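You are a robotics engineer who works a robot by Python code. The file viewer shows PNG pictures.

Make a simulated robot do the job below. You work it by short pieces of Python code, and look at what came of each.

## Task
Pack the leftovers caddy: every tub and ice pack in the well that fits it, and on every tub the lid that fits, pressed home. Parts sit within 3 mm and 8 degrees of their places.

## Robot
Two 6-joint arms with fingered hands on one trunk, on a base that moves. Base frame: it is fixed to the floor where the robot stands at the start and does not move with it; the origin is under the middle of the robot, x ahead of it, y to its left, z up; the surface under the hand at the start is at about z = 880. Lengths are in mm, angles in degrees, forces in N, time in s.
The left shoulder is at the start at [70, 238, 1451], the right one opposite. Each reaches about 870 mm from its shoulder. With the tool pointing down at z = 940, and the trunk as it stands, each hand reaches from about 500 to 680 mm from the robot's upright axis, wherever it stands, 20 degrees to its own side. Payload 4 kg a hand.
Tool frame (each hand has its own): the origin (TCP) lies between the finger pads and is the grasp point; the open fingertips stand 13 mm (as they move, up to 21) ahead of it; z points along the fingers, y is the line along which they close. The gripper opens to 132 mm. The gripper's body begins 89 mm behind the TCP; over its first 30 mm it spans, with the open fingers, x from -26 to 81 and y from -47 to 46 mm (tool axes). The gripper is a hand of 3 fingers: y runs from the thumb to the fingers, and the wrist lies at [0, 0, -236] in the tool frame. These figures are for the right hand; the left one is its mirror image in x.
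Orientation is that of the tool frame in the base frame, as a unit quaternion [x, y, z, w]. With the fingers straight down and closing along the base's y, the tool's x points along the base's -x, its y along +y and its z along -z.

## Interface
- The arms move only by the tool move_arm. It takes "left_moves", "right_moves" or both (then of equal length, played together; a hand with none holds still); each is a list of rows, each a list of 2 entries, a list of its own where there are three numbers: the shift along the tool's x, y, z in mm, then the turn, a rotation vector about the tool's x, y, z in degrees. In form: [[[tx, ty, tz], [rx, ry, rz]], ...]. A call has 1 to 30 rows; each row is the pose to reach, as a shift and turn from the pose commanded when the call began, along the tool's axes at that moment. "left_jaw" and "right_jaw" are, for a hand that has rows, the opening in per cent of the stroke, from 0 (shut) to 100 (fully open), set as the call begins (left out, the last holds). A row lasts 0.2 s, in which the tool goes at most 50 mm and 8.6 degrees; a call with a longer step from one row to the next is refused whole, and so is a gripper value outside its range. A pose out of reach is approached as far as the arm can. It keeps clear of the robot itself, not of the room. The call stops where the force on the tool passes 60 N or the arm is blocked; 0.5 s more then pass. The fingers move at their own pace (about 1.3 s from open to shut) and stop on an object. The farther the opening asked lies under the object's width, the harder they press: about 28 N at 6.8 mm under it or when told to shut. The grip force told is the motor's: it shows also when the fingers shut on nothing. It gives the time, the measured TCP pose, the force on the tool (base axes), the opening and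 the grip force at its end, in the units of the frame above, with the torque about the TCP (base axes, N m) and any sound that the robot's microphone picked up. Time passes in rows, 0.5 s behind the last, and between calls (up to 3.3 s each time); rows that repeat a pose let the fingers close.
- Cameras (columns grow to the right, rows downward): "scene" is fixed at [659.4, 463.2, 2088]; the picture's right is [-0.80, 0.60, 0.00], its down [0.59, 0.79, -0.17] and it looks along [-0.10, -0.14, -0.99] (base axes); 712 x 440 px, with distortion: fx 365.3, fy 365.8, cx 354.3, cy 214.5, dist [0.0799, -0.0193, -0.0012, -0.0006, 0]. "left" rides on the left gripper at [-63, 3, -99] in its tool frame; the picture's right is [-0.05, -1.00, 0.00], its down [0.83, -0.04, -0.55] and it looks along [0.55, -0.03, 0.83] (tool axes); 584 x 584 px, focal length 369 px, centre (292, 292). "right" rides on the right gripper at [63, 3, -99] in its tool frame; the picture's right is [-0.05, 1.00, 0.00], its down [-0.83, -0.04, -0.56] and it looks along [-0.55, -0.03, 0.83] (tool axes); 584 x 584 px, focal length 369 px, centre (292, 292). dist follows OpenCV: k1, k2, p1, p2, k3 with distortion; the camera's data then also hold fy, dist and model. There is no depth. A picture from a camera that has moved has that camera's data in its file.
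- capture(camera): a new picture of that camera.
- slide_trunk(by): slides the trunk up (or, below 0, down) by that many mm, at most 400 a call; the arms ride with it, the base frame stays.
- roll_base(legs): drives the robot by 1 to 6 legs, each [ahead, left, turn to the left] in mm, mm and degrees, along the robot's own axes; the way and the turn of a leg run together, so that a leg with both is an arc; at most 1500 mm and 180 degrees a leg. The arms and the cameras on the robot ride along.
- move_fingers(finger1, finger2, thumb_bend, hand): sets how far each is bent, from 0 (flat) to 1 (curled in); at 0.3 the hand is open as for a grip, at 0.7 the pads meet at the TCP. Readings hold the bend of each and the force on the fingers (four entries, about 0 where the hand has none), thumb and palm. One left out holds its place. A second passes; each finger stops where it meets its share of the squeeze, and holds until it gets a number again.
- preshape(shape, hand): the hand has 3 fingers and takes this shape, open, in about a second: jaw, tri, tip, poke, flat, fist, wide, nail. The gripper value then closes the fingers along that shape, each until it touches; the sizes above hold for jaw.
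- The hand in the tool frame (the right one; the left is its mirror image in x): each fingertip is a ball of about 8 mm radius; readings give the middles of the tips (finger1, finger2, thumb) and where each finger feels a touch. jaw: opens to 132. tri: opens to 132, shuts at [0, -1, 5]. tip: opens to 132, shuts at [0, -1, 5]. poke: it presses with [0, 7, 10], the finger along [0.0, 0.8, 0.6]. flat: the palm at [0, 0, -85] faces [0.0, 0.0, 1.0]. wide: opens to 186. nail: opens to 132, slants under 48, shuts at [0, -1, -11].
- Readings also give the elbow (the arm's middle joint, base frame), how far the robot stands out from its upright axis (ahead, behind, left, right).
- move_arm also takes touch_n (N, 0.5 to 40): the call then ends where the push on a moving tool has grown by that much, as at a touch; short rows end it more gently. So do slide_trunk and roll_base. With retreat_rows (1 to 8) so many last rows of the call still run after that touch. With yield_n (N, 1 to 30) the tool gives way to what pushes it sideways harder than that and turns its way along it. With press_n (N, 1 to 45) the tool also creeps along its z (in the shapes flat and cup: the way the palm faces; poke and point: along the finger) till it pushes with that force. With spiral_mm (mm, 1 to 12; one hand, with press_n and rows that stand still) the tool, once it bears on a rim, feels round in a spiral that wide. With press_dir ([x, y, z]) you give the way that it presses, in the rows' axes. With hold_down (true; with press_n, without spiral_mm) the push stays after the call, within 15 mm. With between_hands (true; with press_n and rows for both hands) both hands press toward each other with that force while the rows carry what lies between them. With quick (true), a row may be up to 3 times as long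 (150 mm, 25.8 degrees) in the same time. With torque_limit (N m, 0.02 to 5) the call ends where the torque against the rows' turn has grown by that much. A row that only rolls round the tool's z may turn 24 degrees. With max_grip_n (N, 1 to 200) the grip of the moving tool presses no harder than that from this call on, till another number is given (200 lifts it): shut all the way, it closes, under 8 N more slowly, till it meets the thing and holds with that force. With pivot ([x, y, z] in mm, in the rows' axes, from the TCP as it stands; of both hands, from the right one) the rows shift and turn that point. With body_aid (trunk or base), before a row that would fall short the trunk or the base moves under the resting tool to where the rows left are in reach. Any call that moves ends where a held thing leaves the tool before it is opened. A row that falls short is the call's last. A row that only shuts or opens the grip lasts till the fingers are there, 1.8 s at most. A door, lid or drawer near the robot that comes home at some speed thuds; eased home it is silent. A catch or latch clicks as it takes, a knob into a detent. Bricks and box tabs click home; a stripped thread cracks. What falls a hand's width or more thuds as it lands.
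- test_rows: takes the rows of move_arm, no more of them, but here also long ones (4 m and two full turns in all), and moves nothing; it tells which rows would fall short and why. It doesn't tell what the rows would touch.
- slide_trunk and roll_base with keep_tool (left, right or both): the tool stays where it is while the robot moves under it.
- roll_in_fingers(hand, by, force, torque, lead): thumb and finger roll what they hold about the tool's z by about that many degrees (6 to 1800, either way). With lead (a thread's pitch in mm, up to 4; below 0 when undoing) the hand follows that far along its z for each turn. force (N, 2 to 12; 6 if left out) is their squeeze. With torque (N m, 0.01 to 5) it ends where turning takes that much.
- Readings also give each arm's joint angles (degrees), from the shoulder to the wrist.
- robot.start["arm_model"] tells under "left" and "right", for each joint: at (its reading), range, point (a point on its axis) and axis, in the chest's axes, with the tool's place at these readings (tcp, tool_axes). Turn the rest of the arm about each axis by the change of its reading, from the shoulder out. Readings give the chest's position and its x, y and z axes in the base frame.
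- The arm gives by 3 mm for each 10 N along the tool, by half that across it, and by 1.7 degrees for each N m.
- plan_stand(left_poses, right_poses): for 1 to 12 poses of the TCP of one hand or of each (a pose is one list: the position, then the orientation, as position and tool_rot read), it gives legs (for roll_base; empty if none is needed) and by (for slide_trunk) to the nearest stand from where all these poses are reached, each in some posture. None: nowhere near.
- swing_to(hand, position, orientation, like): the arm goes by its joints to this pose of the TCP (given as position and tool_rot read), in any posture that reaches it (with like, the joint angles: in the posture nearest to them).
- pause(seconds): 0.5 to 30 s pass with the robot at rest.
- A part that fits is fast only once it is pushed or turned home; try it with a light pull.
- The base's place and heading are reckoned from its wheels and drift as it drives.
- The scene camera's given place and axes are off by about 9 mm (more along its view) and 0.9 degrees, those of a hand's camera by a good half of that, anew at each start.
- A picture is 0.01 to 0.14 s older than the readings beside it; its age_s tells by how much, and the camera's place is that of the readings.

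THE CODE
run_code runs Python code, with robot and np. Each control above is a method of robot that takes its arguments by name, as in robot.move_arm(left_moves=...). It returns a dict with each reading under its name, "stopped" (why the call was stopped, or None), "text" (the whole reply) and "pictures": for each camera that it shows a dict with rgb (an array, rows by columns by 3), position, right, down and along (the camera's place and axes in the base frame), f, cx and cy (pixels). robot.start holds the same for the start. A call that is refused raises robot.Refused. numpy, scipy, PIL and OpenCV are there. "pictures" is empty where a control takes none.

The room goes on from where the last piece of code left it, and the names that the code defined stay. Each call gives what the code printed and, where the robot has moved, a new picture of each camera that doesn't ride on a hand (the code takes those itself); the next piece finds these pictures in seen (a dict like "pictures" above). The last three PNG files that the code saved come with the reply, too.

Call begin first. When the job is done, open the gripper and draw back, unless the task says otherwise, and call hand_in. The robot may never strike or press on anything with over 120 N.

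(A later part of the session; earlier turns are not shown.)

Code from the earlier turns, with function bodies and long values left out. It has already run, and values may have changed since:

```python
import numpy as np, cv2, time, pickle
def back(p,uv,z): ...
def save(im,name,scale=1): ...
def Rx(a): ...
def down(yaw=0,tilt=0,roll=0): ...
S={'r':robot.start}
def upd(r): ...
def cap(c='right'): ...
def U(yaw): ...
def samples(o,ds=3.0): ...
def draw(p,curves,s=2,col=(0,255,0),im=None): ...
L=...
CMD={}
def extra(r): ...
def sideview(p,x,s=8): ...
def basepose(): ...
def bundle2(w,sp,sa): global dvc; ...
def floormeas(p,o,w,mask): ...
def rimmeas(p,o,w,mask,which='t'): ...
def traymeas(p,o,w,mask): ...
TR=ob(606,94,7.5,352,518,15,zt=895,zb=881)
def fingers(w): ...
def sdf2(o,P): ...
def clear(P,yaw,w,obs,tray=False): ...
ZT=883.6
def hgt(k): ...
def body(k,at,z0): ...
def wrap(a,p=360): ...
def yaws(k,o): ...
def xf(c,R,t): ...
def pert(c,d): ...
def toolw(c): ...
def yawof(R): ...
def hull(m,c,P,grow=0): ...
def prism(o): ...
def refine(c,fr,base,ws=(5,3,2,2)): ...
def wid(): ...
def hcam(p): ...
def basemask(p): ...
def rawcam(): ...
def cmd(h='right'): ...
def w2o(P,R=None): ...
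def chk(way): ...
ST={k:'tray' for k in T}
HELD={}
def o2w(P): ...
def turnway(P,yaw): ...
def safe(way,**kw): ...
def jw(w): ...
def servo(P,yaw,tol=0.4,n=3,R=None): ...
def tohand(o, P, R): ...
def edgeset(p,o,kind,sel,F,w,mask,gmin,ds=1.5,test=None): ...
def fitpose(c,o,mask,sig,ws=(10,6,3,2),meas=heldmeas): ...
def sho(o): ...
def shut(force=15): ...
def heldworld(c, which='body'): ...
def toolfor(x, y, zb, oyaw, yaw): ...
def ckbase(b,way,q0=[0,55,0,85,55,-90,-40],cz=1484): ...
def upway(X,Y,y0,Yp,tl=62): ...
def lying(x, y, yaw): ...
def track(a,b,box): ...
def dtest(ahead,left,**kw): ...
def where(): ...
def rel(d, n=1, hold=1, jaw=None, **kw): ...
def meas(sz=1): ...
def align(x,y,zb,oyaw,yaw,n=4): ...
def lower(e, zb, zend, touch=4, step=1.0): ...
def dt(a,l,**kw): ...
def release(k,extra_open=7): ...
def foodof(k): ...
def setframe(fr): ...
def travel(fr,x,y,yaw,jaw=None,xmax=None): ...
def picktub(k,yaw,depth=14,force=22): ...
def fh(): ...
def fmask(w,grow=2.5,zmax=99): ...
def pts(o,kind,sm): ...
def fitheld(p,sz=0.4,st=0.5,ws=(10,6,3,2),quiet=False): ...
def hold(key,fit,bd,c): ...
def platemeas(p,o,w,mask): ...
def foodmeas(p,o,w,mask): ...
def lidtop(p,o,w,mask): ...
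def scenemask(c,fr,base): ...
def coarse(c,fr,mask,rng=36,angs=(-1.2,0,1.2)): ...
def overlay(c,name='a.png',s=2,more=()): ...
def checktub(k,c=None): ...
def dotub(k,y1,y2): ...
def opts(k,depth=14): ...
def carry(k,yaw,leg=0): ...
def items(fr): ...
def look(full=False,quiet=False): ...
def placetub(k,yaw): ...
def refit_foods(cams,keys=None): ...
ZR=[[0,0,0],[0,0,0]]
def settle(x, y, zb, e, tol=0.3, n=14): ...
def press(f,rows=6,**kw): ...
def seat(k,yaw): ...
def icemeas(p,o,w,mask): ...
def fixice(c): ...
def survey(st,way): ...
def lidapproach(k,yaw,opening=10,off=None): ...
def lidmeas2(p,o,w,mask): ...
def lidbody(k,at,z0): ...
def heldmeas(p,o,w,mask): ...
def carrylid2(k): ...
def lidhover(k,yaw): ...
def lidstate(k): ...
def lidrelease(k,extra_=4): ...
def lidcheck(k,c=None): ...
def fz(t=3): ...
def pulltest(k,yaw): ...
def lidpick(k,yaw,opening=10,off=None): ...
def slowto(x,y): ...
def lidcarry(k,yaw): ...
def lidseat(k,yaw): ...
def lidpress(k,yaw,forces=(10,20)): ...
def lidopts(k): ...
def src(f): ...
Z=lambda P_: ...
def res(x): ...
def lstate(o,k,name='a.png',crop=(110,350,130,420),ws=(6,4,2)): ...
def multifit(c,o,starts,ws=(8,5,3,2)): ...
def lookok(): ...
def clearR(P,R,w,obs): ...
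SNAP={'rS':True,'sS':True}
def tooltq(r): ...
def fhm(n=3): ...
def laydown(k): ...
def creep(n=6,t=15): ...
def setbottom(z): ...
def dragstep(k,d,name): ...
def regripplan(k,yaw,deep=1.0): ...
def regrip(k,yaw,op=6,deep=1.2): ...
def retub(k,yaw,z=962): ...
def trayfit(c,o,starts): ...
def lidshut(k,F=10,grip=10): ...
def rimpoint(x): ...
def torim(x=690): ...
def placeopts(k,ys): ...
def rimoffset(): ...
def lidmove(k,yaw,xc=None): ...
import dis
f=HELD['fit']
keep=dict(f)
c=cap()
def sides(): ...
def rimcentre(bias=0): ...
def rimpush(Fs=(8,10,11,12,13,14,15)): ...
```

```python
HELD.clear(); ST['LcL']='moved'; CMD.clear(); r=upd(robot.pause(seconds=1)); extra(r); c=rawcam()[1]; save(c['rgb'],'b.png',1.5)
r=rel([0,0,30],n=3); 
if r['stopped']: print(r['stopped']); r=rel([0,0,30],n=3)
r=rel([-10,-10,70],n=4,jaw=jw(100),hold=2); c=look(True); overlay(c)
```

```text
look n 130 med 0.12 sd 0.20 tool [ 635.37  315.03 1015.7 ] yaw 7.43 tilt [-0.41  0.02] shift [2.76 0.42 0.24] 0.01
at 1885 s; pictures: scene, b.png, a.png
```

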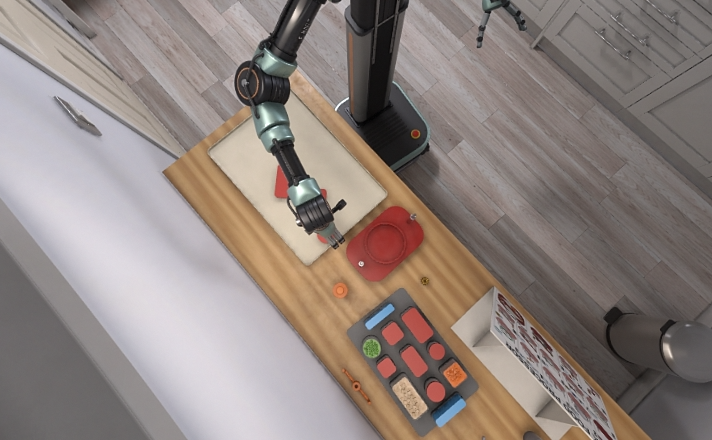

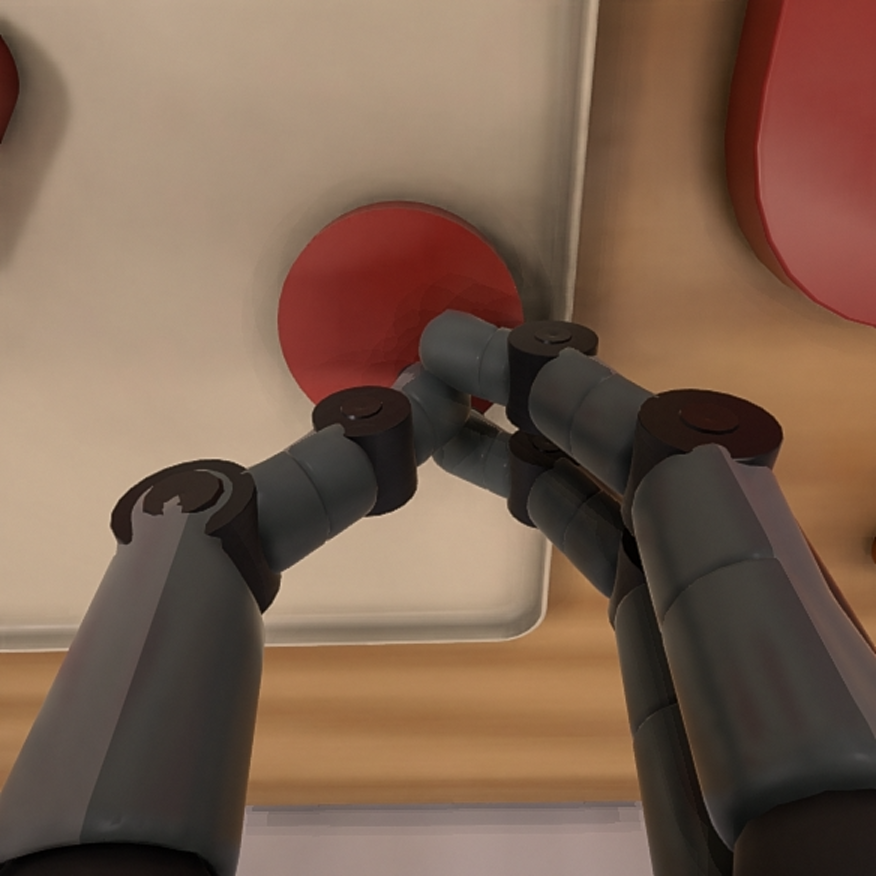

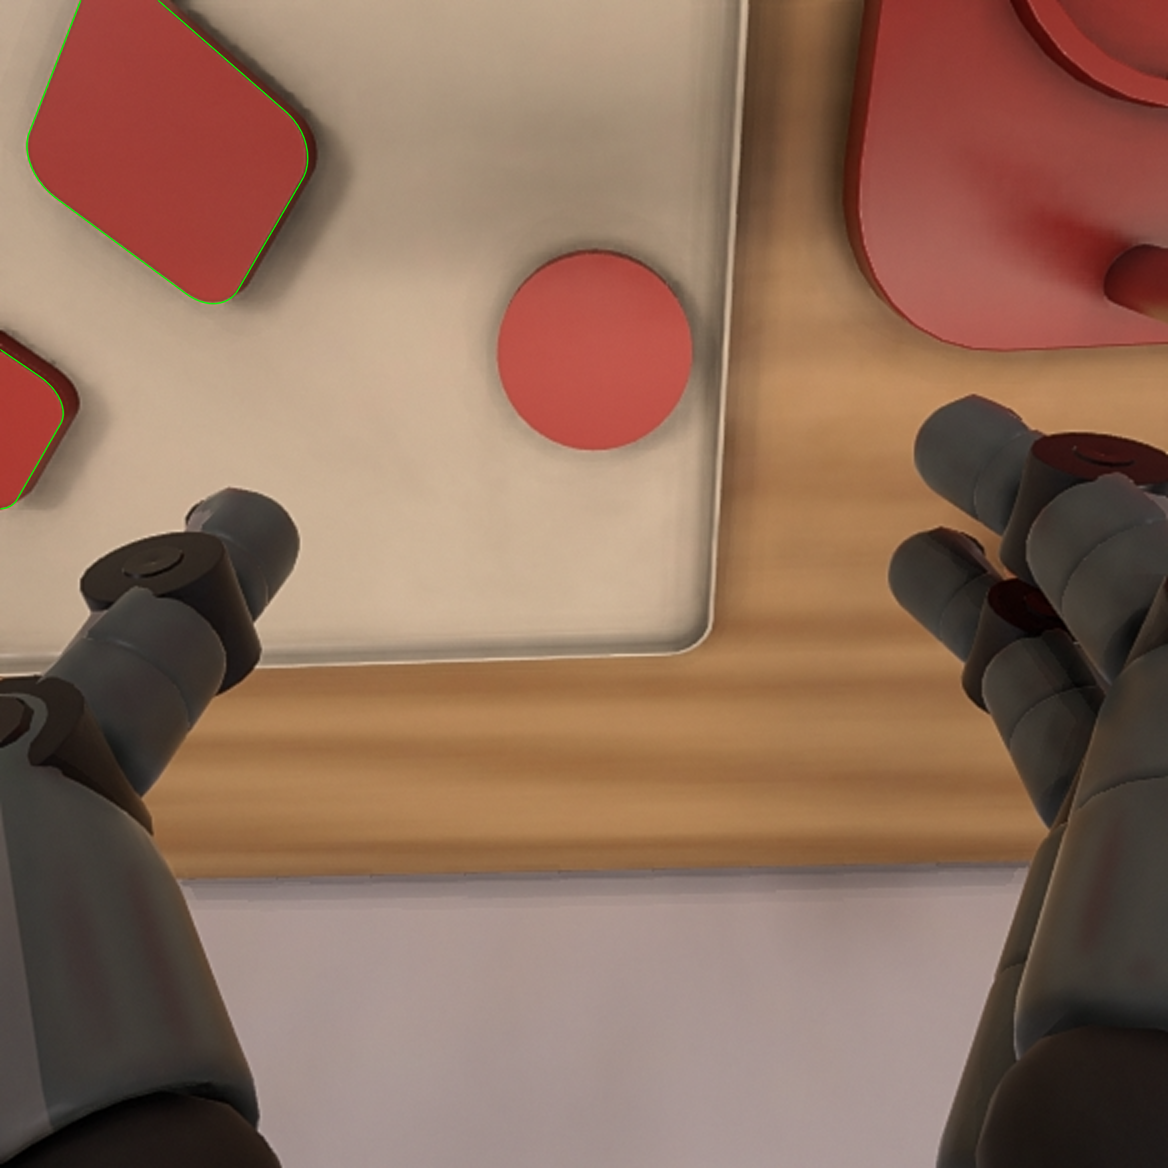

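```python
k='cL'; o=L[k]; B=back(c,np.array([[297.5,176.]]),892.6)[0]; o.update(x=B[0],y=B[1])
print(fitpose(c,o,fmask(wid(),1),dict(x=10,y=10,yaw=10),ws=(4,3,2),meas=lidmeas2),sho(o))
STAGE=rimpoint(690)-61*U(TR['yaw']+90); print(STAGE)
safe([([o['x'],o['y'],o['zt']+30],down(7.7))],quiet=True,hold=5,jaw=0,max_grip_n=10,step=20); c=look(quiet=True)
r=rel(np.array([o['x'],o['y'],o['zt']+17])-cmd()[0],n=4,touch_n=3); r=press(3,8)
d=STAGE-[o['x'],o['y'],0]; d[2]=0; r=rel(d,n=24,press_n=3); print(r['right_wrist_force'],r['stopped'])
r=rel([0,0,5],n=3); r=rel([0,0,50],n=3,hold=2,jaw=jw(90)); c=rawcam()[1]; o.update(x=STAGE[0],y=STAGE[1])
print(fitpose(c,o,fmask(wid(),1),dict(x=10,y=10,yaw=10),ws=(6,4,3,2),meas=lidmeas2),sho(o)); save(draw(c,[pts(o,'t',samples(o,1))],1.5,(255,255,0)),'a.png',1); print(S['r']['right_joint angles'])
```

```text
(70, 0.1315652939350554, {'x': 0.11, 'y': 0.09}) x 641.06 y 315.44 zt 892.61 yaw 0.01 tx 0.00 ty 0.00
[698.17 300.81   0.  ]
  press 3 F [-0.5, 0.0, 3.8] T [-0.03, -0.01, -0.03] z 906.5
[-0.5, 0.7, 3.4] None
(1, 0.003496452808715675, {'x': 9.93, 'y': 1.24}) x 698.07 y 301.70 zt 892.61 yaw 0.01 tx 0.00 ty 0.00
[7.4, 49.2, 0.0, 60.9, 50.0, -78.3, -30.1]
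at 1899 s; pictures: scene, a.png
```

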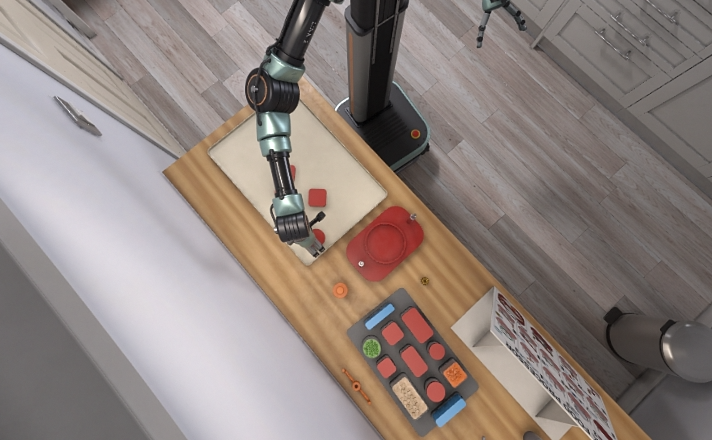

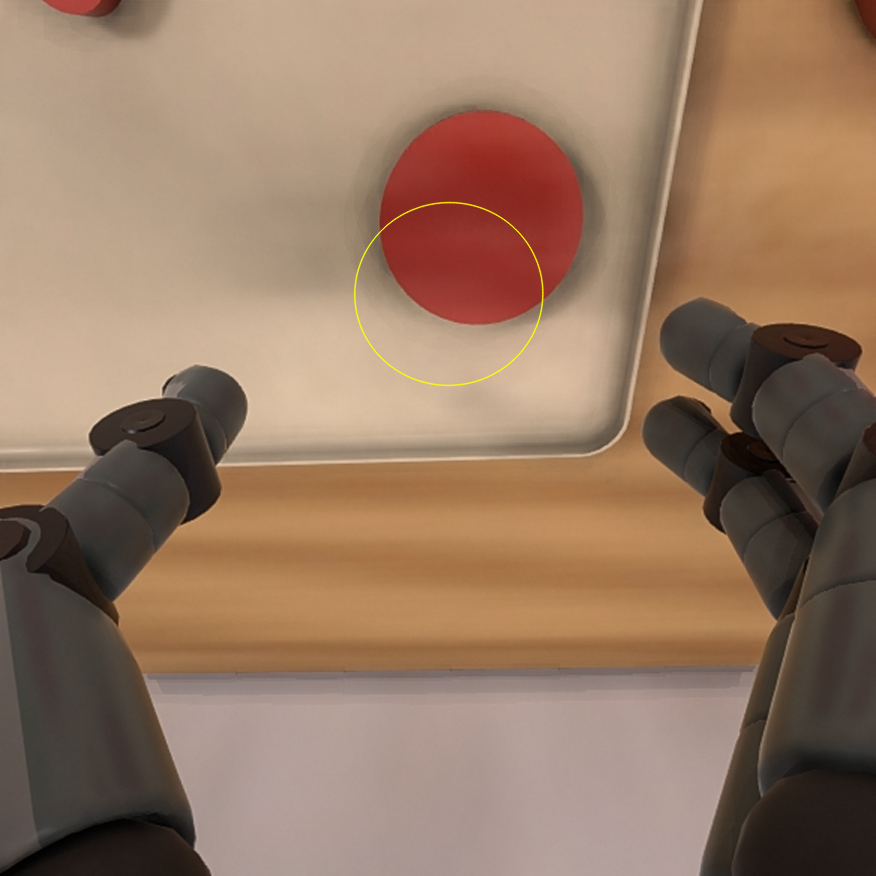

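```python
def findlid(k,c=None):
    c=c or rawcam()[1]; o=L[k]; im=c['rgb'].astype(float); m=((im[...,0]>1.7*im[...,1])&(np.abs(im[...,1]-im[...,2])<22)).astype(np.uint8)
    n,lab,st,cen=cv2.connectedComponentsWithStats(m); best=None
    for i in range(1,n):
        if st[i,4]<1500: continue
        ct=max(cv2.findContours((lab==i).astype(np.uint8),cv2.RETR_EXTERNAL,cv2.CHAIN_APPROX_NONE)[0],key=len)[:,0].astype(float)
        W=back(c,ct,892.0)[:,:2].astype(np.float32); (x,y),(a,b),an=cv2.minAreaRect(W); d=np.hypot(x-o['x'],y-o['y'])
        if best is None or d<best[0]: best=(d,x,y,a,b,an)
    d,x,y,a,b,an=best; o.update(x=x,y=y)
    if not o['round']: o['yaw']+=wrap(an-o['yaw'],90)
    n,med,sd=fitpose(c,o,fmask(wid(),1),dict(x=10,y=10,yaw=10),ws=(5,4,3,2),meas=lidmeas2); print('  found',k,'size %.1f %.1f'%(a,b),sho(o),n,'%.2f'%med)
    save(draw(c,[pts(o,'t',samples(o,1))],1.5,(255,255,0)),'a.png',1); return c
def rimdist(o): return float((rimpoint(690)-[o['x'],o['y'],0])@U(TR['yaw']+90))
def dragto(k,tgt,F=5):
    o=L[k]; safe([([o['x'],o['y'],o['zt']+30],down(7.7))],quiet=True,hold=5,jaw=0,max_grip_n=10,step=20)
    r=rel(np.array([o['x'],o['y'],o['zt']+17])-cmd()[0],n=4,touch_n=3); r=press(F,8)
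    d=tgt-[o['x'],o['y'],0]; d[2]=0; r=rel(d,n=int(np.clip(np.hypot(*d[:2])/2,4,28)),press_n=F); print(r['right_wrist_force'],r['stopped'])
    r=rel([0,0,6],n=3); r=rel([0,0,50],n=3,hold=2,jaw=jw(90)); o.update(x=tgt[0],y=tgt[1]); findlid(k); print('  rim distance',rimdist(o))
findlid('cL'); print(rimdist(o)); tgt=np.array([o['x']+3,o['y'],0])-(63-rimdist(o))*U(TR['yaw']+90); dragto('cL',tgt)
```

```text
found cL size 59.3 59.7 x 674.97 y 308.90 zt 892.61 yaw 0.01 tx 0.00 ty 0.00 67 0.12
49.87981109563875
  press 5 F [0.1, 0.9, 5.4] T [-0.02, -0.02, -0.01] z 907.3
[-0.5, 1.2, 4.5] None
  found cL size 59.6 59.6 x 677.84 y 299.18 zt 892.61 yaw 0.01 tx 0.00 ty 0.00 76 0.13
  rim distance 59.890216826130704
at 1908 s; pictures: scene, a.png
```

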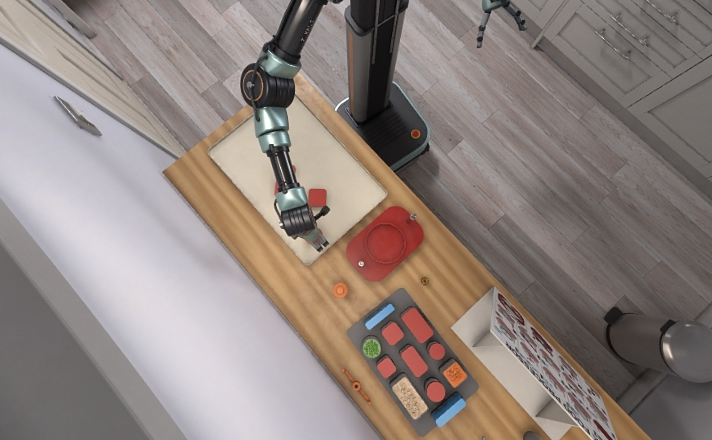

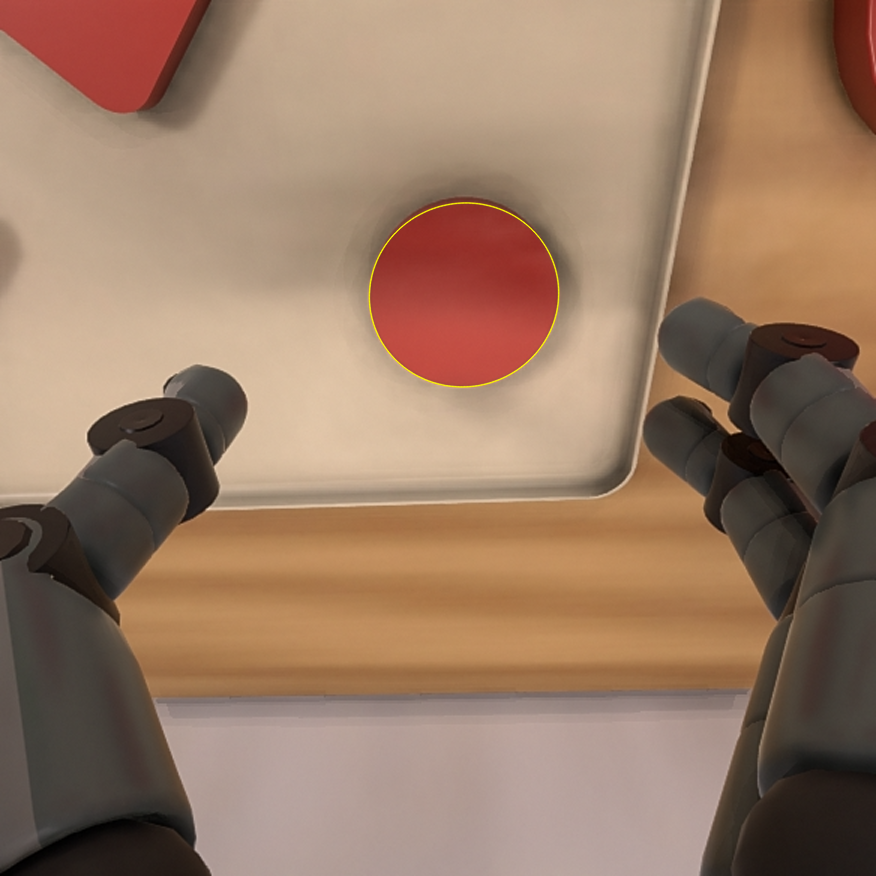

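```python
def pickhere(k,yaw,op=8):
    o=L[k]; Rg=down(yaw)@Rx(-0.5); off=-U(yaw+90)*(1.0 if o['round'] else -0.5)
    tg=lambda: np.array([o['x'],o['y'],ZT+15.0])+off
    safe([(tg()+[0,0,30],Rg)],quiet=True,hold=2,step=15,astep=5,jaw=jw(o['b']+op))
    for dz in (15,3):
        c=rawcam()[1]; print('  ',fitpose(c,o,fmask(wid(),1),dict(x=5,y=5,yaw=5),ws=(5,3,2),meas=lidmeas2)[:2],sho(o))
        r=rel(tg()+[0,0,dz]-toolw(c)[0],n=4,touch_n=3)
        if r['stopped']: raise RuntimeError('stopped high')
    c=rawcam()[1]; fitpose(c,o,fmask(wid(),1),dict(x=5,y=5,yaw=5),ws=(5,3,2),meas=lidmeas2); e=toolw(c)[0]-tg(); print('  low err',e)
    if np.hypot(*e[:2])>0.9: rel(-e*[1,1,0],touch_n=3)
    r=press(2.5,7)
def firmshut(k,F=16):
    o=L[k]
    r=upd(robot.move_arm(right_moves=[ZR]*14,right_jaw=0,max_grip_n=3,press_n=2.5)); CMD.clear(); extra(r)
    print('  shut',r['right_grip_width'],r['right_finger forces'],*tooltq(r))
    c=rawcam()[1]; hold('L'+k,dict(o),dict(o),c); HELD.pop('ref'); fh()
    r=press(F,8); print('   tool torque/force',*tooltq(r),r['right_finger forces']); fh()
    for i in range(2):
        tq=tooltq(r)[0][:2]-[0.05,0]
        if np.abs(tq).max()<0.08: break
        a=np.clip(tq*[0.8,2.5],-0.5,0.5); r=upd(robot.move_arm(right_moves=[[[0,0,0],[float(a[0]),float(a[1]),0]]]*5,press_n=F)); CMD.clear(); print('   rolled',a,*tooltq(r),r['right_finger forces'])
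    r=upd(robot.move_arm(right_moves=[ZR]*7,right_jaw=0,max_grip_n=10,press_n=F)); CMD.clear(); extra(r); fh()
    r=rel([0,0,9],n=4); fh(); print('   thumb/finger side %.2f %.2f'%sides())
    if HELD['fit']['zt']<-8 or r['stopped']: raise RuntimeError('lid grip')
    HELD['ref']=dict(HELD['fit'])
def hop(x=688,bias=2):
    c=rawcam()[1]; B=heldworld(c)[0]; q=rimpoint(x)-bias*U(TR['yaw']+90); P,R=cmd()
    safe([(P+[0,0,899-B[2]],R),(P+[q[0]-B[0],q[1]-B[1],899-B[2]],R)],quiet=True,step=6,hold=1); fh(); rimcentre(bias)
pickhere('cL',7.7); firmshut('cL'); hop(); save(cap()['rgb'],'b.png',1.5); rimpush()
```

```text
(80, 0.31176851132148353) x 677.73 y 299.27 zt 892.61 yaw 0.01 tx 0.00 ty 0.00
   (82, 0.3444476641258716) x 679.46 y 299.48 zt 892.61 yaw 0.01 tx 0.00 ty 0.00
  low err [-0.69  0.69  2.05]
  press 2.5 F [-0.8, -0.3, 2.1] T [0.03, 0.01, 0.01] z 897.8
  shut 53.7 [2.0, 3.2, 0.0, 0.0, 3.0, 0.1] [-0.07 -0.    0.05] [-0.99 -0.66 -2.9 ]
    held x -0.24 y -0.12 zt -5.49 yaw -7.70 tx -0.57 ty 0.55 n 69 med 0.05 53.7 [2.0, 3.2] 3.0
  press 16 F [-0.2, -1.8, 16.5] T [0.05, 0.06, -0.01] z 897.5
   tool torque/force [-0.04  0.07  0.01] [ -0.12  -1.64 -16.52] [5.5, 6.5, 0.0, 0.1, 9.3, 0.0]
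    held x -0.25 y -0.65 zt -5.14 yaw -7.70 tx -0.52 ty 0.66 n 68 med 0.05 54.2 [5.5, 6.5] 9.3
   rolled [-0.07  0.16] [ 0.05 -0.03  0.03] [  0.65  -0.98 -17.21] [4.3, 7.3, 0.0, 0.1, 11.2, 0.1]
    held x -0.10 y -0.18 zt -4.97 yaw -7.70 tx -0.31 ty 0.25 n 66 med 0.06 53.4 [6.5, 7.4] 16.0
    held x -0.06 y 0.00 zt -5.19 yaw -7.70 tx -0.26 ty 0.13 n 66 med 0.07 52.9 [4.3, 5.4] 9.0
   thumb/finger side -5.06 -5.33
right P [762.7 107.4 914.7] ypr [-6.42  0.26  0.56] F [-0.3, 0.5, 0.1] T [-0.01, 0.01, 0.01] w 28.6 g 0.0 stop stopped in row 5 (right hand): the held thing left the tool; the commanded pose is now the measured one
   > stopped in row 5 (right hand): the held thing left the tool; the commanded pose is now the measured one
Traceback (most recent call last):
  File "code154", line 29, in <module>
    pickhere('cL',7.7); firmshut('cL'); hop(); save(cap()['rgb'],'b.png',1.5); rimpush()
                                        ~~~^^
  File "code154", line 28, in hop
    safe([(P+[0,0,899-B[2]],R),(P+[q[0]-B[0],q[1]-B[1],899-B[2]],R)],quiet=True,step=6,hold=1); fh(); rimcentre(bias)
    ~~~~^^^^^^^^^^^^^^^^^^^^^^^^^^^^^^^^^^^^^^^^^^^^^^^^^^^^^^^^^^^^^^^^^^^^^^^^^^^^^^^^^^^^^^
RuntimeError: move ended early
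at 1925 s; pictures: scene
```

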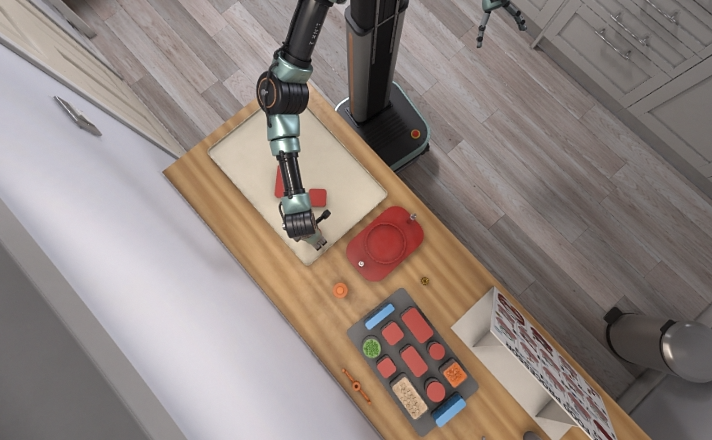

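```python
HB=dict(HELD); HELD.clear(); ST['LcL']='moved'; CMD.clear(); c=rawcam()[1]; save(c['rgb'],'b.png',1.5); print(toolw(c)[0],S['r']['right_fingertips'])
r=rel([0,0,20],n=3,jaw=jw(90))
if r['stopped']: print(r['stopped']); r=rel([0,0,20],n=3,jaw=jw(90))
r=rel([0,0,30],n=3,hold=2); findlid('cL'); print(rimdist(o))
```

```text
[678.98 297.29 914.76] [[12.5, 22.2, 5.1], [-11.9, 21.0, 5.2], [0.4, -22.4, 3.9]]
  found cL size 59.6 59.8 x 679.78 y 294.26 zt 892.61 yaw 0.01 tx 0.00 ty 0.00 73 0.13
65.02488027090571
at 1927 s; pictures: scene, b.png, a.png
```

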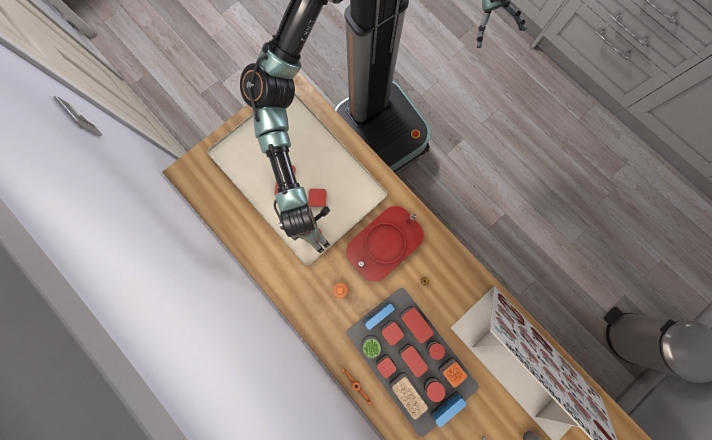

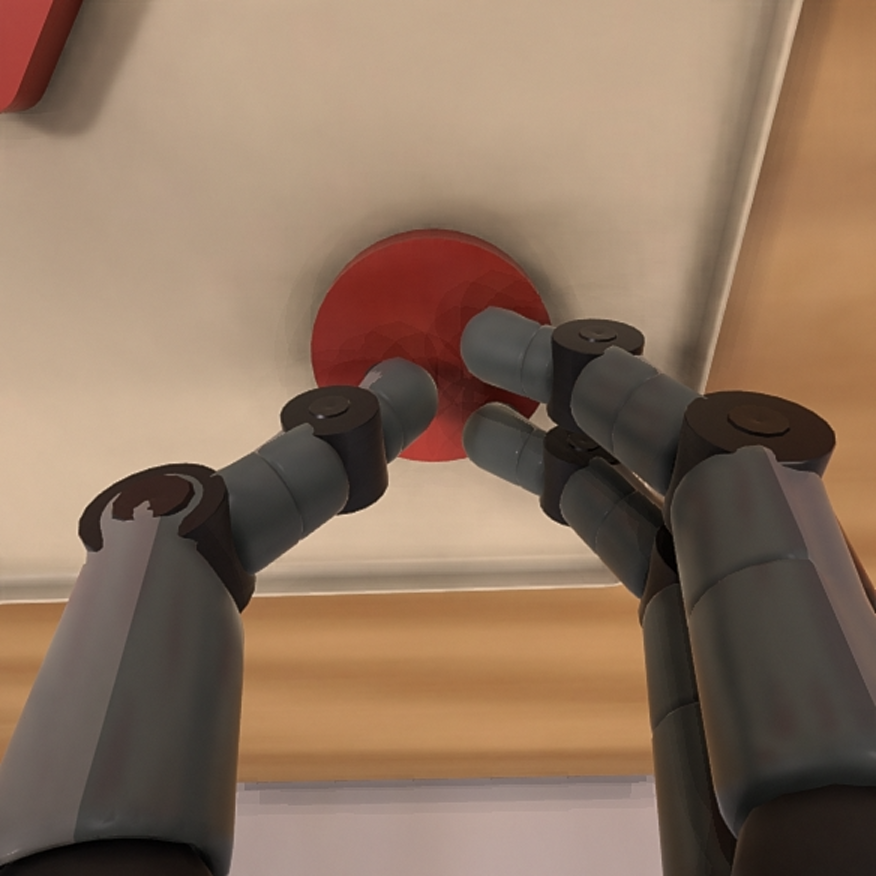

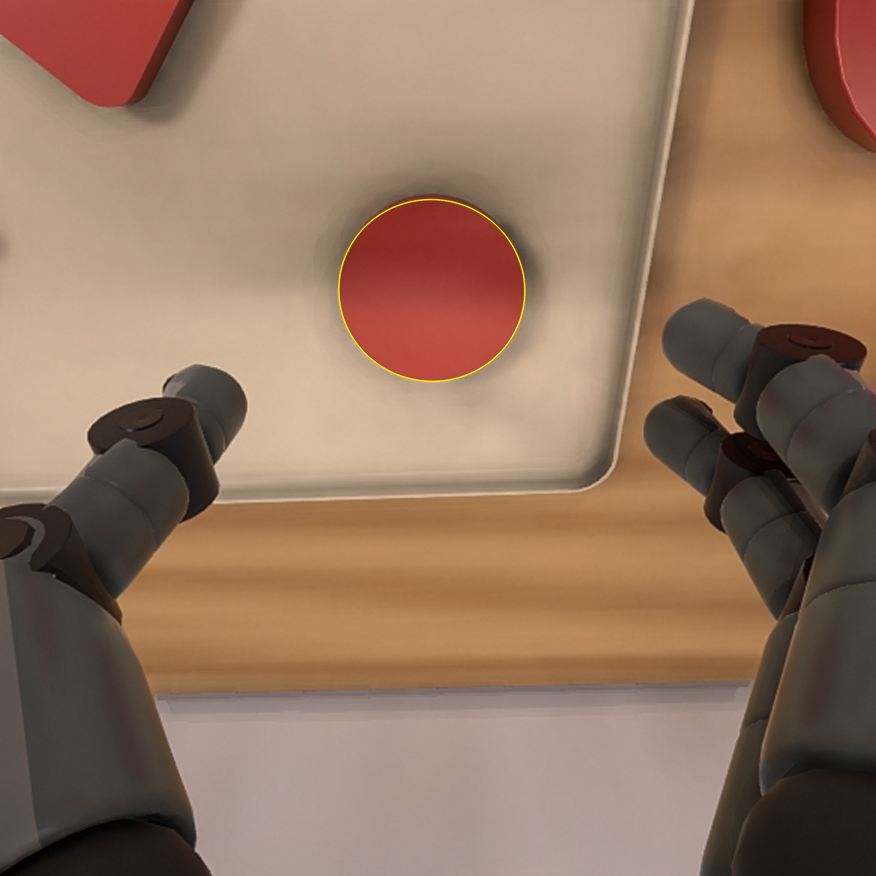

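```python
def lightshut(k,F=12,g=4):
    o=L[k]
    r=upd(robot.move_arm(right_moves=[ZR]*14,right_jaw=0,max_grip_n=g,press_n=2.5)); CMD.clear(); extra(r)
    print('  shut',r['right_grip_width'],r['right_finger forces'],*tooltq(r))
    c=rawcam()[1]; hold('L'+k,dict(o),dict(o),c); HELD.pop('ref'); fh()
    r=press(F,8); print('   tool torque/force',*tooltq(r),r['right_finger forces']); fh()
    for i in range(2):
        tq=tooltq(r)[0][:2]-[0.12,0]
        if np.abs(tq).max()<0.08: break
        a=np.clip(tq*[0.8,2.5],-0.5,0.5); r=upd(robot.move_arm(right_moves=[[[0,0,0],[float(a[0]),float(a[1]),0]]]*5,press_n=F)); CMD.clear(); print('   rolled',a,*tooltq(r),r['right_finger forces'])
    for i in range(4):
        r=rel([0,0,2.5],n=3); fh(); print('   thumb/finger side %.2f %.2f'%sides(),r['right_wrist_force'][2],r['right_fingertips'])
        if HELD['fit']['zt']<-8 or r['stopped']: raise RuntimeError('lid grip')
    HELD['ref']=dict(HELD['fit'])
def hop(x=688,bias=2):
    for i in range(6):
        c=rawcam()[1]; B=heldworld(c)[0]
        if B[2]>897: break
        r=rel([0,0,min(4,898-B[2])],n=3); fh()
        if r['stopped']: raise RuntimeError('lost')
    q=rimpoint(x)-bias*U(TR['yaw']+90); P,R=cmd(); d=np.array([q[0]-B[0],q[1]-B[1],0]); s=(1-np.cos(np.linspace(0,np.pi,21)[1:]))/2
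    safe([(P+d*t,R) for t in s],quiet=True,step=6,hold=1); fh(); rimcentre(bias)
pickhere('cL',7.7); lightshut('cL'); hop(); save(cap()['rgb'],'b.png',1.5)
```

```text
(79, 0.5346947072006993) x 679.20 y 292.90 zt 892.61 yaw 0.01 tx 0.00 ty 0.00
   (83, 0.07333612610050898) x 677.81 y 293.24 zt 892.61 yaw 0.01 tx 0.00 ty 0.00
  low err [-0.91  0.11  1.85]
  press 2.5 F [0.5, 0.7, 1.7] T [-0.03, -0.05, 0.01] z 899.2
  shut 53.7 [1.9, 3.1, 0.0, 0.0, 3.5, 0.0] [-0.09 -0.01 -0.02] [-0.56  0.3  -2.8 ]
    held x -0.22 y -0.19 zt -5.46 yaw -7.89 tx -0.55 ty -0.06 n 68 med 0.06 53.7 [1.9, 3.1] 3.5
  press 12 F [0.8, -0.9, 11.7] T [-0.01, -0.04, -0.02] z 898.8
   tool torque/force [ 0.01 -0.04  0.02] [ -0.91  -0.66 -11.71] [4.5, 4.7, 0.1, 0.0, 7.8, 0.0]
    held x -0.20 y -0.59 zt -5.10 yaw -7.89 tx -0.57 ty 0.24 n 68 med 0.05 53.9 [4.5, 4.7] 7.8
   rolled [-0.09 -0.1 ] [ 0.04 -0.03  0.04] [  0.36   0.29 -10.9 ] [4.9, 3.8, 0.0, 0.0, 8.3, 0.0]
   rolled [-0.07 -0.09] [0.06 0.03 0.02] [ -0.06  -0.77 -11.11] [4.6, 4.2, 0.0, 0.0, 8.9, 0.0]
    held x -0.21 y -0.47 zt -5.14 yaw -7.89 tx -0.62 ty 0.32 n 68 med 0.06 53.9 [4.0, 4.2] 7.7
   thumb/finger side -4.82 -5.47 9.4 [[12.3, 33.8, 5.6], [-12.2, 34.1, 5.7], [-0.3, -37.1, 3.8]]
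    held x -0.21 y -0.09 zt -5.31 yaw -7.89 tx -0.72 ty 0.27 n 70 med 0.07 53.9 [3.0, 3.0] 4.5
   thumb/finger side -4.93 -5.68 2.5 [[12.3, 33.8, 5.6], [-12.2, 34.1, 5.7], [-0.3, -37.1, 3.8]]
    held x -0.23 y -0.11 zt -5.61 yaw -7.89 tx -0.74 ty 0.07 n 70 med 0.06 53.8 [1.8, 1.7] 3.1
   thumb/finger side -5.23 -6.00 -0.7 [[12.3, 33.8, 5.6], [-12.2, 34.1, 5.7], [-0.7, -36.1, 4.6]]
    held x -0.26 y -0.10 zt -5.70 yaw -7.89 tx -0.77 ty -0.68 n 69 med 0.07 53.5 [1.6, 1.7] 3.0
   thumb/finger side -5.30 -6.10 -0.9 [[12.3, 33.8, 5.6], [-12.2, 34.1, 5.7], [-0.7, -36.1, 4.6]]
    held x -0.28 y -0.08 zt -5.77 yaw -7.89 tx -0.84 ty -0.84 n 69 med 0.06 53.5 [1.6, 1.7] 3.0
    held x -0.30 y -0.07 zt -5.80 yaw -7.89 tx -0.87 ty -0.90 n 69 med 0.07 53.5 [1.6, 1.7] 3.0
    held x -0.29 y -0.08 zt -5.87 yaw -7.89 tx -0.87 ty -1.00 n 69 med 0.07 53.5 [1.7, 1.6] 3.1
    held x -0.27 y -0.08 zt -5.92 yaw -7.89 tx -0.76 ty -1.30 n 59 med 0.07 53.5 [1.6, 1.7] 3.1
  rim outer edge rel lid [6.4 6.4 6.4 6.6 6.6 6.6 6.5 6.5 6.5 6.5 6.4 6.4 6.4 6.4]
  shift 3.1616646733738802
  rim outer edge rel lid [3.  3.2 3.1 3.1 3.  3.2 3.1 3.  2.9 3.1 3.1 3.  2.9 3.1]
at 1953 s; pictures: scene, b.png
```

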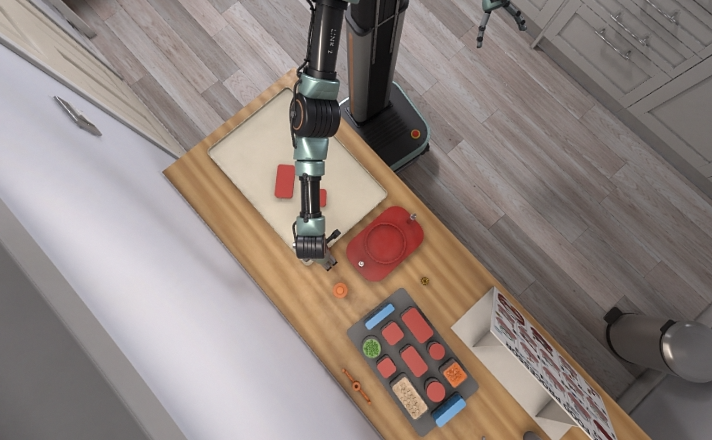

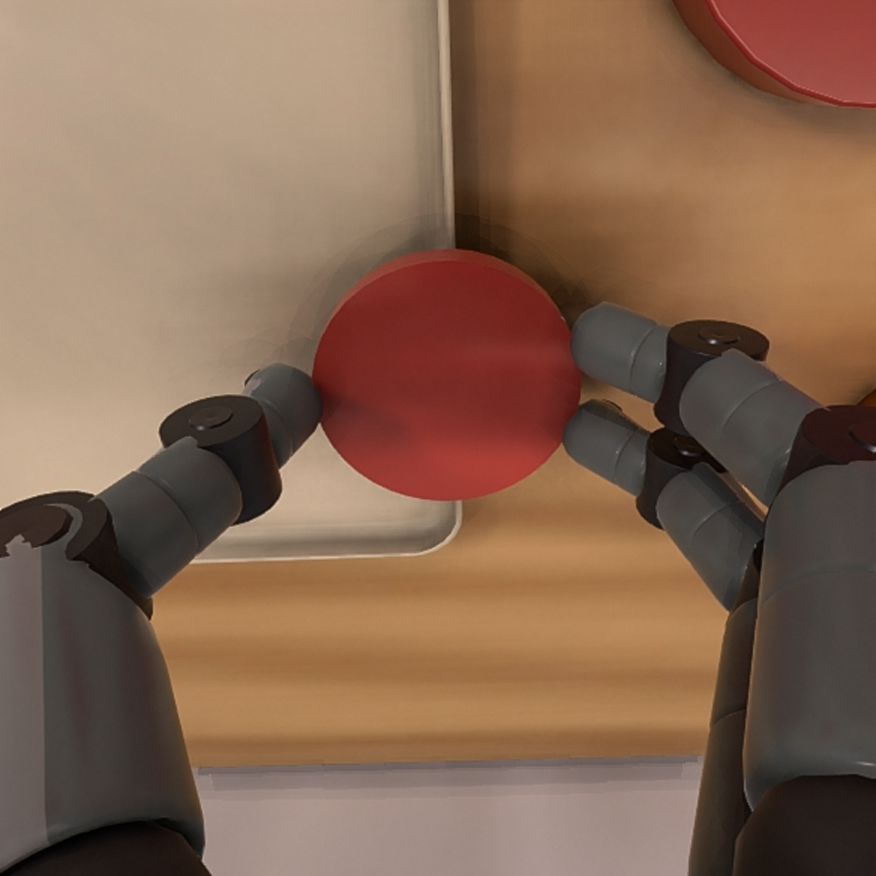

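```python
def rimsteps(goal=-1.8,n=12):
    HELD.pop('ref',None)
    for i in range(n):
        r=rel([0,0,-1.3],n=2,touch_n=None) if False else rel([0,0,-1.3],n=2); fh(); s=sides(); print('   thumb/finger side %.2f %.2f'%s,'F',r['right_wrist_force'][2])
        if r['stopped']: raise RuntimeError('stopped')
        if max(s)>0.5 or min(s)>goal or r['right_wrist_force'][2]>14: break
def tighten():
    r=rel([0,0,0],jaw=0,max_grip_n=10,hold=5); fh(); r=rel([0,0,8],n=5); fh(); print('   unloaded: thumb/finger side %.2f %.2f'%sides()); HELD['ref']=dict(HELD['fit'])
rimsteps()
```

```text
held x -0.28 y -0.07 zt -5.87 yaw -7.89 tx -0.77 ty -1.25 n 59 med 0.06 53.5 [1.5, 1.6] 3.2
   thumb/finger side -5.47 -6.27 F 0.0
    held x -0.27 y -0.08 zt -5.92 yaw -7.89 tx -0.77 ty -1.36 n 60 med 0.07 53.5 [1.5, 1.6] 3.0
   thumb/finger side -5.52 -6.32 F 1.2
    held x -0.28 y -0.08 zt -5.91 yaw -7.89 tx -0.75 ty -1.35 n 58 med 0.06 53.5 [1.6, 1.6] 3.0
   thumb/finger side -5.52 -6.30 F -0.2
    held x -0.13 y 0.05 zt -5.21 yaw -7.89 tx -0.74 ty -0.32 n 59 med 0.07 53.5 [2.1, 2.0] 3.5
   thumb/finger side -4.83 -5.59 F 1.2
    held x -0.38 y -0.07 zt -5.10 yaw -7.89 tx -0.76 ty -0.18 n 56 med 0.06 53.5 [1.9, 1.7] 4.0
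   thumb/finger side -4.70 -5.49 F 1.9
    held x -0.47 y -0.13 zt -4.50 yaw -7.89 tx -0.60 ty -0.21 n 57 med 0.06 53.5 [2.2, 1.7] 4.6
   thumb/finger side -4.18 -4.81 F 4.4
    held x -0.71 y -0.30 zt -3.94 yaw -7.89 tx -0.63 ty -0.13 n 56 med 0.07 53.7 [2.4, 1.7] 5.0
   thumb/finger side -3.62 -4.27 F 5.9
    held x -0.85 y -0.36 zt -3.21 yaw -7.89 tx 0.10 ty -0.20 n 54 med 0.06 53.7 [2.4, 1.6] 5.1
   thumb/finger side -3.26 -3.16 F 6.5
    held x -0.88 y -0.43 zt -1.84 yaw -7.89 tx 1.87 ty -0.21 n 53 med 0.08 54.1 [2.4, 1.8] 5.0
   thumb/finger side -2.81 -0.87 F 6.9
    held x -0.87 y -0.63 zt -0.84 yaw -7.89 tx 3.29 ty -0.17 n 55 med 0.08 53.9 [2.5, 1.8] 5.1
   thumb/finger side -2.54 0.87 F 6.3
at 1961 s; pictures: scene
```

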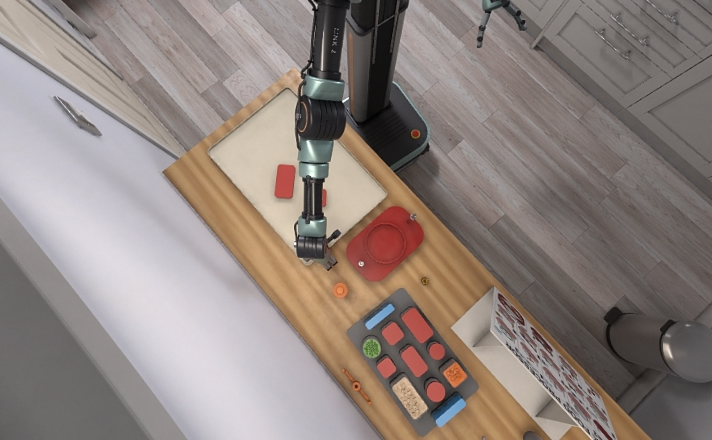

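```python
r=rel([0,0,5],n=4); fh(); print('   thumb/finger side %.2f %.2f'%sides()); rel(8*U(TR['yaw']+90),n=5); rimoffset()
for i in range(9):
    r=rel([0,0,-1.2],n=2); fh(); s=sides(); print('   thumb/finger side %.2f %.2f'%s,'F',r['right_wrist_force'][2])
    if s[0]>-0.3 or s[1]>1.8: break
tighten(); placeopts('cL',(-87,-70,-60,-50,-45,-35,-20,3,35,45,55))
```

```text
held x -0.88 y -0.57 zt -1.70 yaw -7.89 tx 3.77 ty -0.10 n 55 med 0.06 53.7 [2.0, 1.8] 3.7
   thumb/finger side -3.66 0.25
  rim outer edge rel lid [-5.7 -5.9 -5.8 -5.7 -5.6 -5.8 -5.7 -5.6 -5.5 -5.4 -5.6 -5.5 -5.4 -5.3]
    held x -0.85 y -0.50 zt -1.57 yaw -7.89 tx 3.56 ty -0.30 n 54 med 0.06 53.7 [2.1, 1.9] 3.8
   thumb/finger side -3.41 0.28 F 1.2
    held x -0.73 y -0.46 zt -1.26 yaw -7.89 tx 3.24 ty -0.42 n 55 med 0.07 53.7 [2.2, 2.2] 3.8
   thumb/finger side -2.94 0.42 F 3.3
    held x -0.85 y -0.20 zt -1.09 yaw -7.89 tx 2.94 ty -0.46 n 52 med 0.06 54.2 [2.4, 2.1] 3.8
   thumb/finger side -2.62 0.43 F 2.1
   > right hand out of reach, approached as far as the arm can: row 3 (row 3: the arm is stretched; short by 3.0 mm and 0.0 degrees)
    held x -0.69 y -0.17 zt -0.54 yaw -7.89 tx 2.32 ty -0.40 n 54 med 0.08 54.2 [2.4, 2.2] 4.0
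   thumb/finger side -1.74 0.66 F 3.8
    held x -0.69 y -0.07 zt -0.29 yaw -7.89 tx 1.94 ty -0.36 n 55 med 0.06 54.2 [2.6, 2.3] 4.0
   thumb/finger side -1.29 0.71 F 4.0
    held x -0.66 y 0.01 zt 0.01 yaw -7.89 tx 1.44 ty -0.38 n 57 med 0.07 54.2 [2.6, 2.4] 3.9
   thumb/finger side -0.74 0.75 F 3.8
    held x -0.97 y -0.46 zt 1.72 yaw -7.89 tx 0.09 ty -0.38 n 52 med 0.06 54.2 [2.8, 2.0] 3.8
   thumb/finger side 1.67 1.76 F 4.8
    held x -1.22 y -0.14 zt 2.00 yaw -7.89 tx -0.02 ty -0.29 n 53 med 0.06 52.9 [5.9, 5.1] 10.0
    held x -1.36 y -0.34 zt 1.58 yaw -7.89 tx 0.26 ty -0.91 n 55 med 0.06 53.0 [5.4, 4.8] 10.0
   unloaded: thumb/finger side 1.44 1.71
-87 held [(4.9, 'sM'), (33.2, 'sS')] open 66 [(-1.4, 'sM'), (36.2, 'i1')]
-70 held [(6.8, 'sM'), (22.5, 'sS')] open 66 [(1.1, 'sM'), (23.7, 'i1')]
-60 held [(10.2, 'sM'), (16.3, 'sS')] open 66 [(5.8, 'sM'), (16.8, 'i1')]
-50 held [(10.5, 'sS'), (14.1, 'i1')] open 66 [(9.6, 'sS'), (10.5, 'i1')]
-45 held [(7.8, 'sS'), (11.9, 'i1')] open 66 [(6.1, 'sS'), (7.7, 'i1')]
-35 held [(3.5, 'sS'), (9.2, 'i1')] open 66 [(-0.2, 'sS'), (3.7, 'i1')]
-20 held [(1.1, 'sS'), (10.4, 'i1')] open 66 [(-4.5, 'sS'), (5.1, 'i1')]
3 held [(2.3, 'sS'), (21.3, 'i1')] open 66 [(-3.4, 'sS'), (19.3, 'i1')]
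35 held [(0.9, 'sS'), (12.2, 'sM')] open 66 [(-4.2, 'sS'), (10.6, 'sM')]
45 held [(2.7, 'sS'), (7.5, 'sM')] open 66 [(-1.3, 'sS'), (4.2, 'sM')]
55 held [(4.4, 'sM'), (6.4, 'sS')] open 66 [(0.1, 'sM'), (4.5, 'sS')]
at 1973 s; pictures: scene
```

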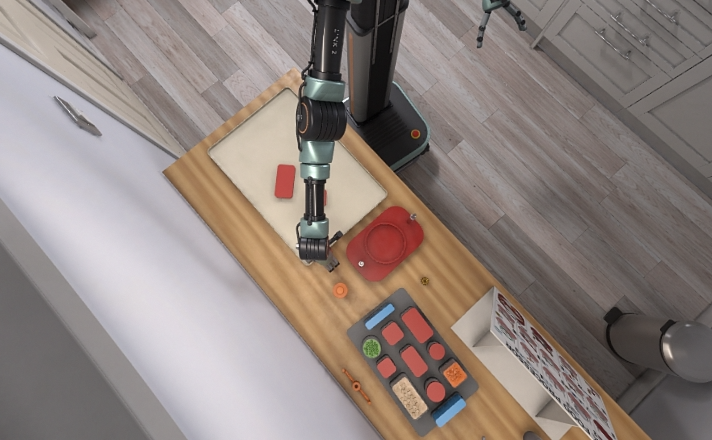

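```python
print(basepose(),cmd()[0]); dis.dis(travel)
```

```text
RE_OP              88 (bool(==))
               POP_JUMP_IF_FALSE        2 (to L2)
               LOAD_CONST               9 (185)
               JUMP_FORWARD             1 (to L3)
       L2:     LOAD_CONST              10 (135)
       L3:     BINARY_OP               10 (-)
               LOAD_FAST                5 (xmax)
               COPY                     1
               TO_BOOL
               POP_JUMP_IF_TRUE         2 (to L4)
               POP_TOP
               LOAD_CONST               3 (0)
       L4:     LOAD_CONST              10 (135)
               BINARY_OP               10 (-)
               CALL                     3
               UNARY_NEGATIVE
               STORE_FAST_LOAD_FAST   170 (yr, yr)
               LOAD_CONST              11 (-580)
               COMPARE_OP             148 (bool(>))
               POP_JUMP_IF_FALSE        2 (to L5)
               LOAD_CONST              12 (412)
               JUMP_FORWARD             1 (to L6)
       L5:     LOAD_CONST              13 (402)
       L6:     STORE_FAST              11 (xr)

  6            LOAD_GLOBAL             17 (basepose + NULL)
               CALL                     0
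               STORE_FAST              12 (b)
               LOAD_GLOBAL             19 (o2w + NULL)
               LOAD_GLOBAL             20 (np)
               LOAD_ATTR               22 (r_)
               LOAD_FAST               12 (b)
               LOAD_CONST               0 (None)
               LOAD_CONST               1 (2)
               BINARY_SLICE
               LOAD_CONST               3 (0)
               BUILD_TUPLE              2
               BINARY_SUBSCR
               LOAD_GLOBAL             25 (Rz + NULL)
               LOAD_FAST               12 (b)
               LOAD_CONST               1 (2)
               BINARY_SUBSCR
               CALL                     1
               LOAD_FAST_LOAD_FAST    186 (xr, yr)
               LOAD_GLOBAL              2 (ZC)
               BUILD_LIST               3
               BINARY_OP                4 (@)
               BINARY_OP                0 (+)
               CALL                     1
               STORE_FAST              13 (Pc)

  7            LOAD_GLOBAL              5 (safe + NULL)
               LOAD_GLOBAL             27 (turnway + NULL)
               LOAD_FAST_LOAD_FAST    211 (Pc, yaw)
               CALL                     2
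               LOAD_CONST               5 (True)
               LOAD_FAST                4 (jaw)
               LOAD_CONST              14 (('quiet', 'jaw'))
               CALL_KW                  3
               POP_TOP

  8            LOAD_FAST                8 (Rg)
               LOAD_GLOBAL             20 (np)
               LOAD_ATTR               29 (array + NULL|self)
               LOAD_FAST_LOAD_FAST     18 (x, y)
               LOAD_CONST               3 (0)
               BUILD_LIST               3
               CALL                     1
               BINARY_OP                4 (@)
               LOAD_FAST                9 (t)
               BINARY_OP                0 (+)
               STORE_FAST              14 (Po)
               LOAD_CONST              15 (91)
               LOAD_GLOBAL              9 (yawof + NULL)
               LOAD_FAST                8 (Rg)
               LOAD_GLOBAL             30 (R0)
               BINARY_OP                4 (@)
               CALL                     1
               BINARY_OP                0 (+)
               STORE_FAST_LOAD_FAST   254 (hd, Po)
               LOAD_GLOBAL             25 (Rz + NULL)
               LOAD_FAST               15 (hd)
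               CALL                     1
               LOAD_FAST_LOAD_FAST    186 (xr, yr)
               LOAD_CONST               3 (0)
               BUILD_LIST               3
               BINARY_OP                4 (@)
               BINARY_OP               10 (-)
               STORE_FAST              16 (B)

  9            LOAD_GLOBAL             33 (range + NULL)
               LOAD_CONST              16 (3)
               CALL                     1
               GET_ITER
       L7:     FOR_ITER               109 (to L12)
               STORE_FAST              17 (i)

 10            LOAD_GLOBAL             17 (basepose + NULL)
               CALL                     0
               STORE_FAST              12 (b)

 11            LOAD_GLOBAL             20 (np)
               LOAD_ATTR               34 (hypot)
               PUSH_NULL
               LOAD_FAST               12 (b)
               LOAD_CONST               0 (None)
               LOAD_CONST               1 (2)
               BINARY_SLICE
               LOAD_FAST               16 (B)
               LOAD_CONST               0 (None)
               LOAD_CONST               1 (2)
               BINARY_SLICE
               BINARY_OP               10 (-)
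               CALL_FUNCTION_EX         0
               LOAD_CONST              17 (12)
               COMPARE_OP              18 (bool(<))
               POP_JUMP_IF_FALSE        2 (to L8)
               POP_TOP
               JUMP_FORWARD            66 (to L13)

 12    L8:     LOAD_GLOBAL             37 (drive + NULL)
               LOAD_FAST               16 (B)
               LOAD_CONST               3 (0)
               BINARY_SUBSCR
               LOAD_FAST               16 (B)
               LOAD_CONST               4 (1)
               BINARY_SUBSCR
               LOAD_GLOBAL             39 (abs + NULL)
               LOAD_FAST_LOAD_FAST    252 (hd, b)
               LOAD_CONST               1 (2)
               BINARY_SUBSCR
               BINARY_OP               10 (-)
               CALL                     1
               LOAD_CONST              18 (1.5)
               COMPARE_OP             148 (bool(>))
               POP_JUMP_IF_FALSE        2 (to L9)
               LOAD_FAST               15 (hd)
               JUMP_FORWARD             1 (to L10)
       L9:     LOAD_CONST               0 (None)
      L10:     CALL                     3
               STORE_FAST              18 (r)

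 13            LOAD_FAST               18 (r)
               LOAD_CONST              19 ('stopped')
               BINARY_SUBSCR
               TO_BOOL
               POP_JUMP_IF_TRUE         2 (to L11)
               JUMP_BACKWARD          100 (to L7)
      L11:     LOAD_GLOBAL             41 (RuntimeError + NULL)
               LOAD_CONST              20 ('drive stopped')
               CALL                     1
               RAISE_VARARGS            1

  9   L12:     END_FOR
               POP_TOP

 14   L13:     LOAD_GLOBAL             42 (CMD)
               LOAD_ATTR               45 (clear + NULL|self)
               CALL                     0
               POP_TOP
               LOAD_GLOBAL             47 (upd + NULL)
               LOAD_GLOBAL             48 (robot)
               LOAD_ATTR               51 (pause + NULL|self)
               LOAD_CONST              21 (0.5)
               LOAD_CONST              22 (('seconds',))
               CALL_KW                  1
               CALL                     1
               POP_TOP

 15            LOAD_GLOBAL             53 (look + NULL)
               LOAD_CONST               5 (True)
               CALL                     1
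               STORE_FAST              19 (c)

 16            LOAD_FAST               19 (c)
               LOAD_CONST              23 ('good')
               BINARY_SUBSCR
               TO_BOOL
               POP_JUMP_IF_TRUE        22 (to L14)
               LOAD_GLOBAL             55 (overlay + NULL)
               LOAD_FAST               19 (c)
               CALL                     1
               POP_TOP
               LOAD_GLOBAL             41 (RuntimeError + NULL)
               LOAD_CONST              24 ('localisation')
               CALL                     1
               RAISE_VARARGS            1

 17   L14:     LOAD_FAST               19 (c)
               RETURN_VALUE
at 1973 s; pictures: none, as the robot has not moved
```

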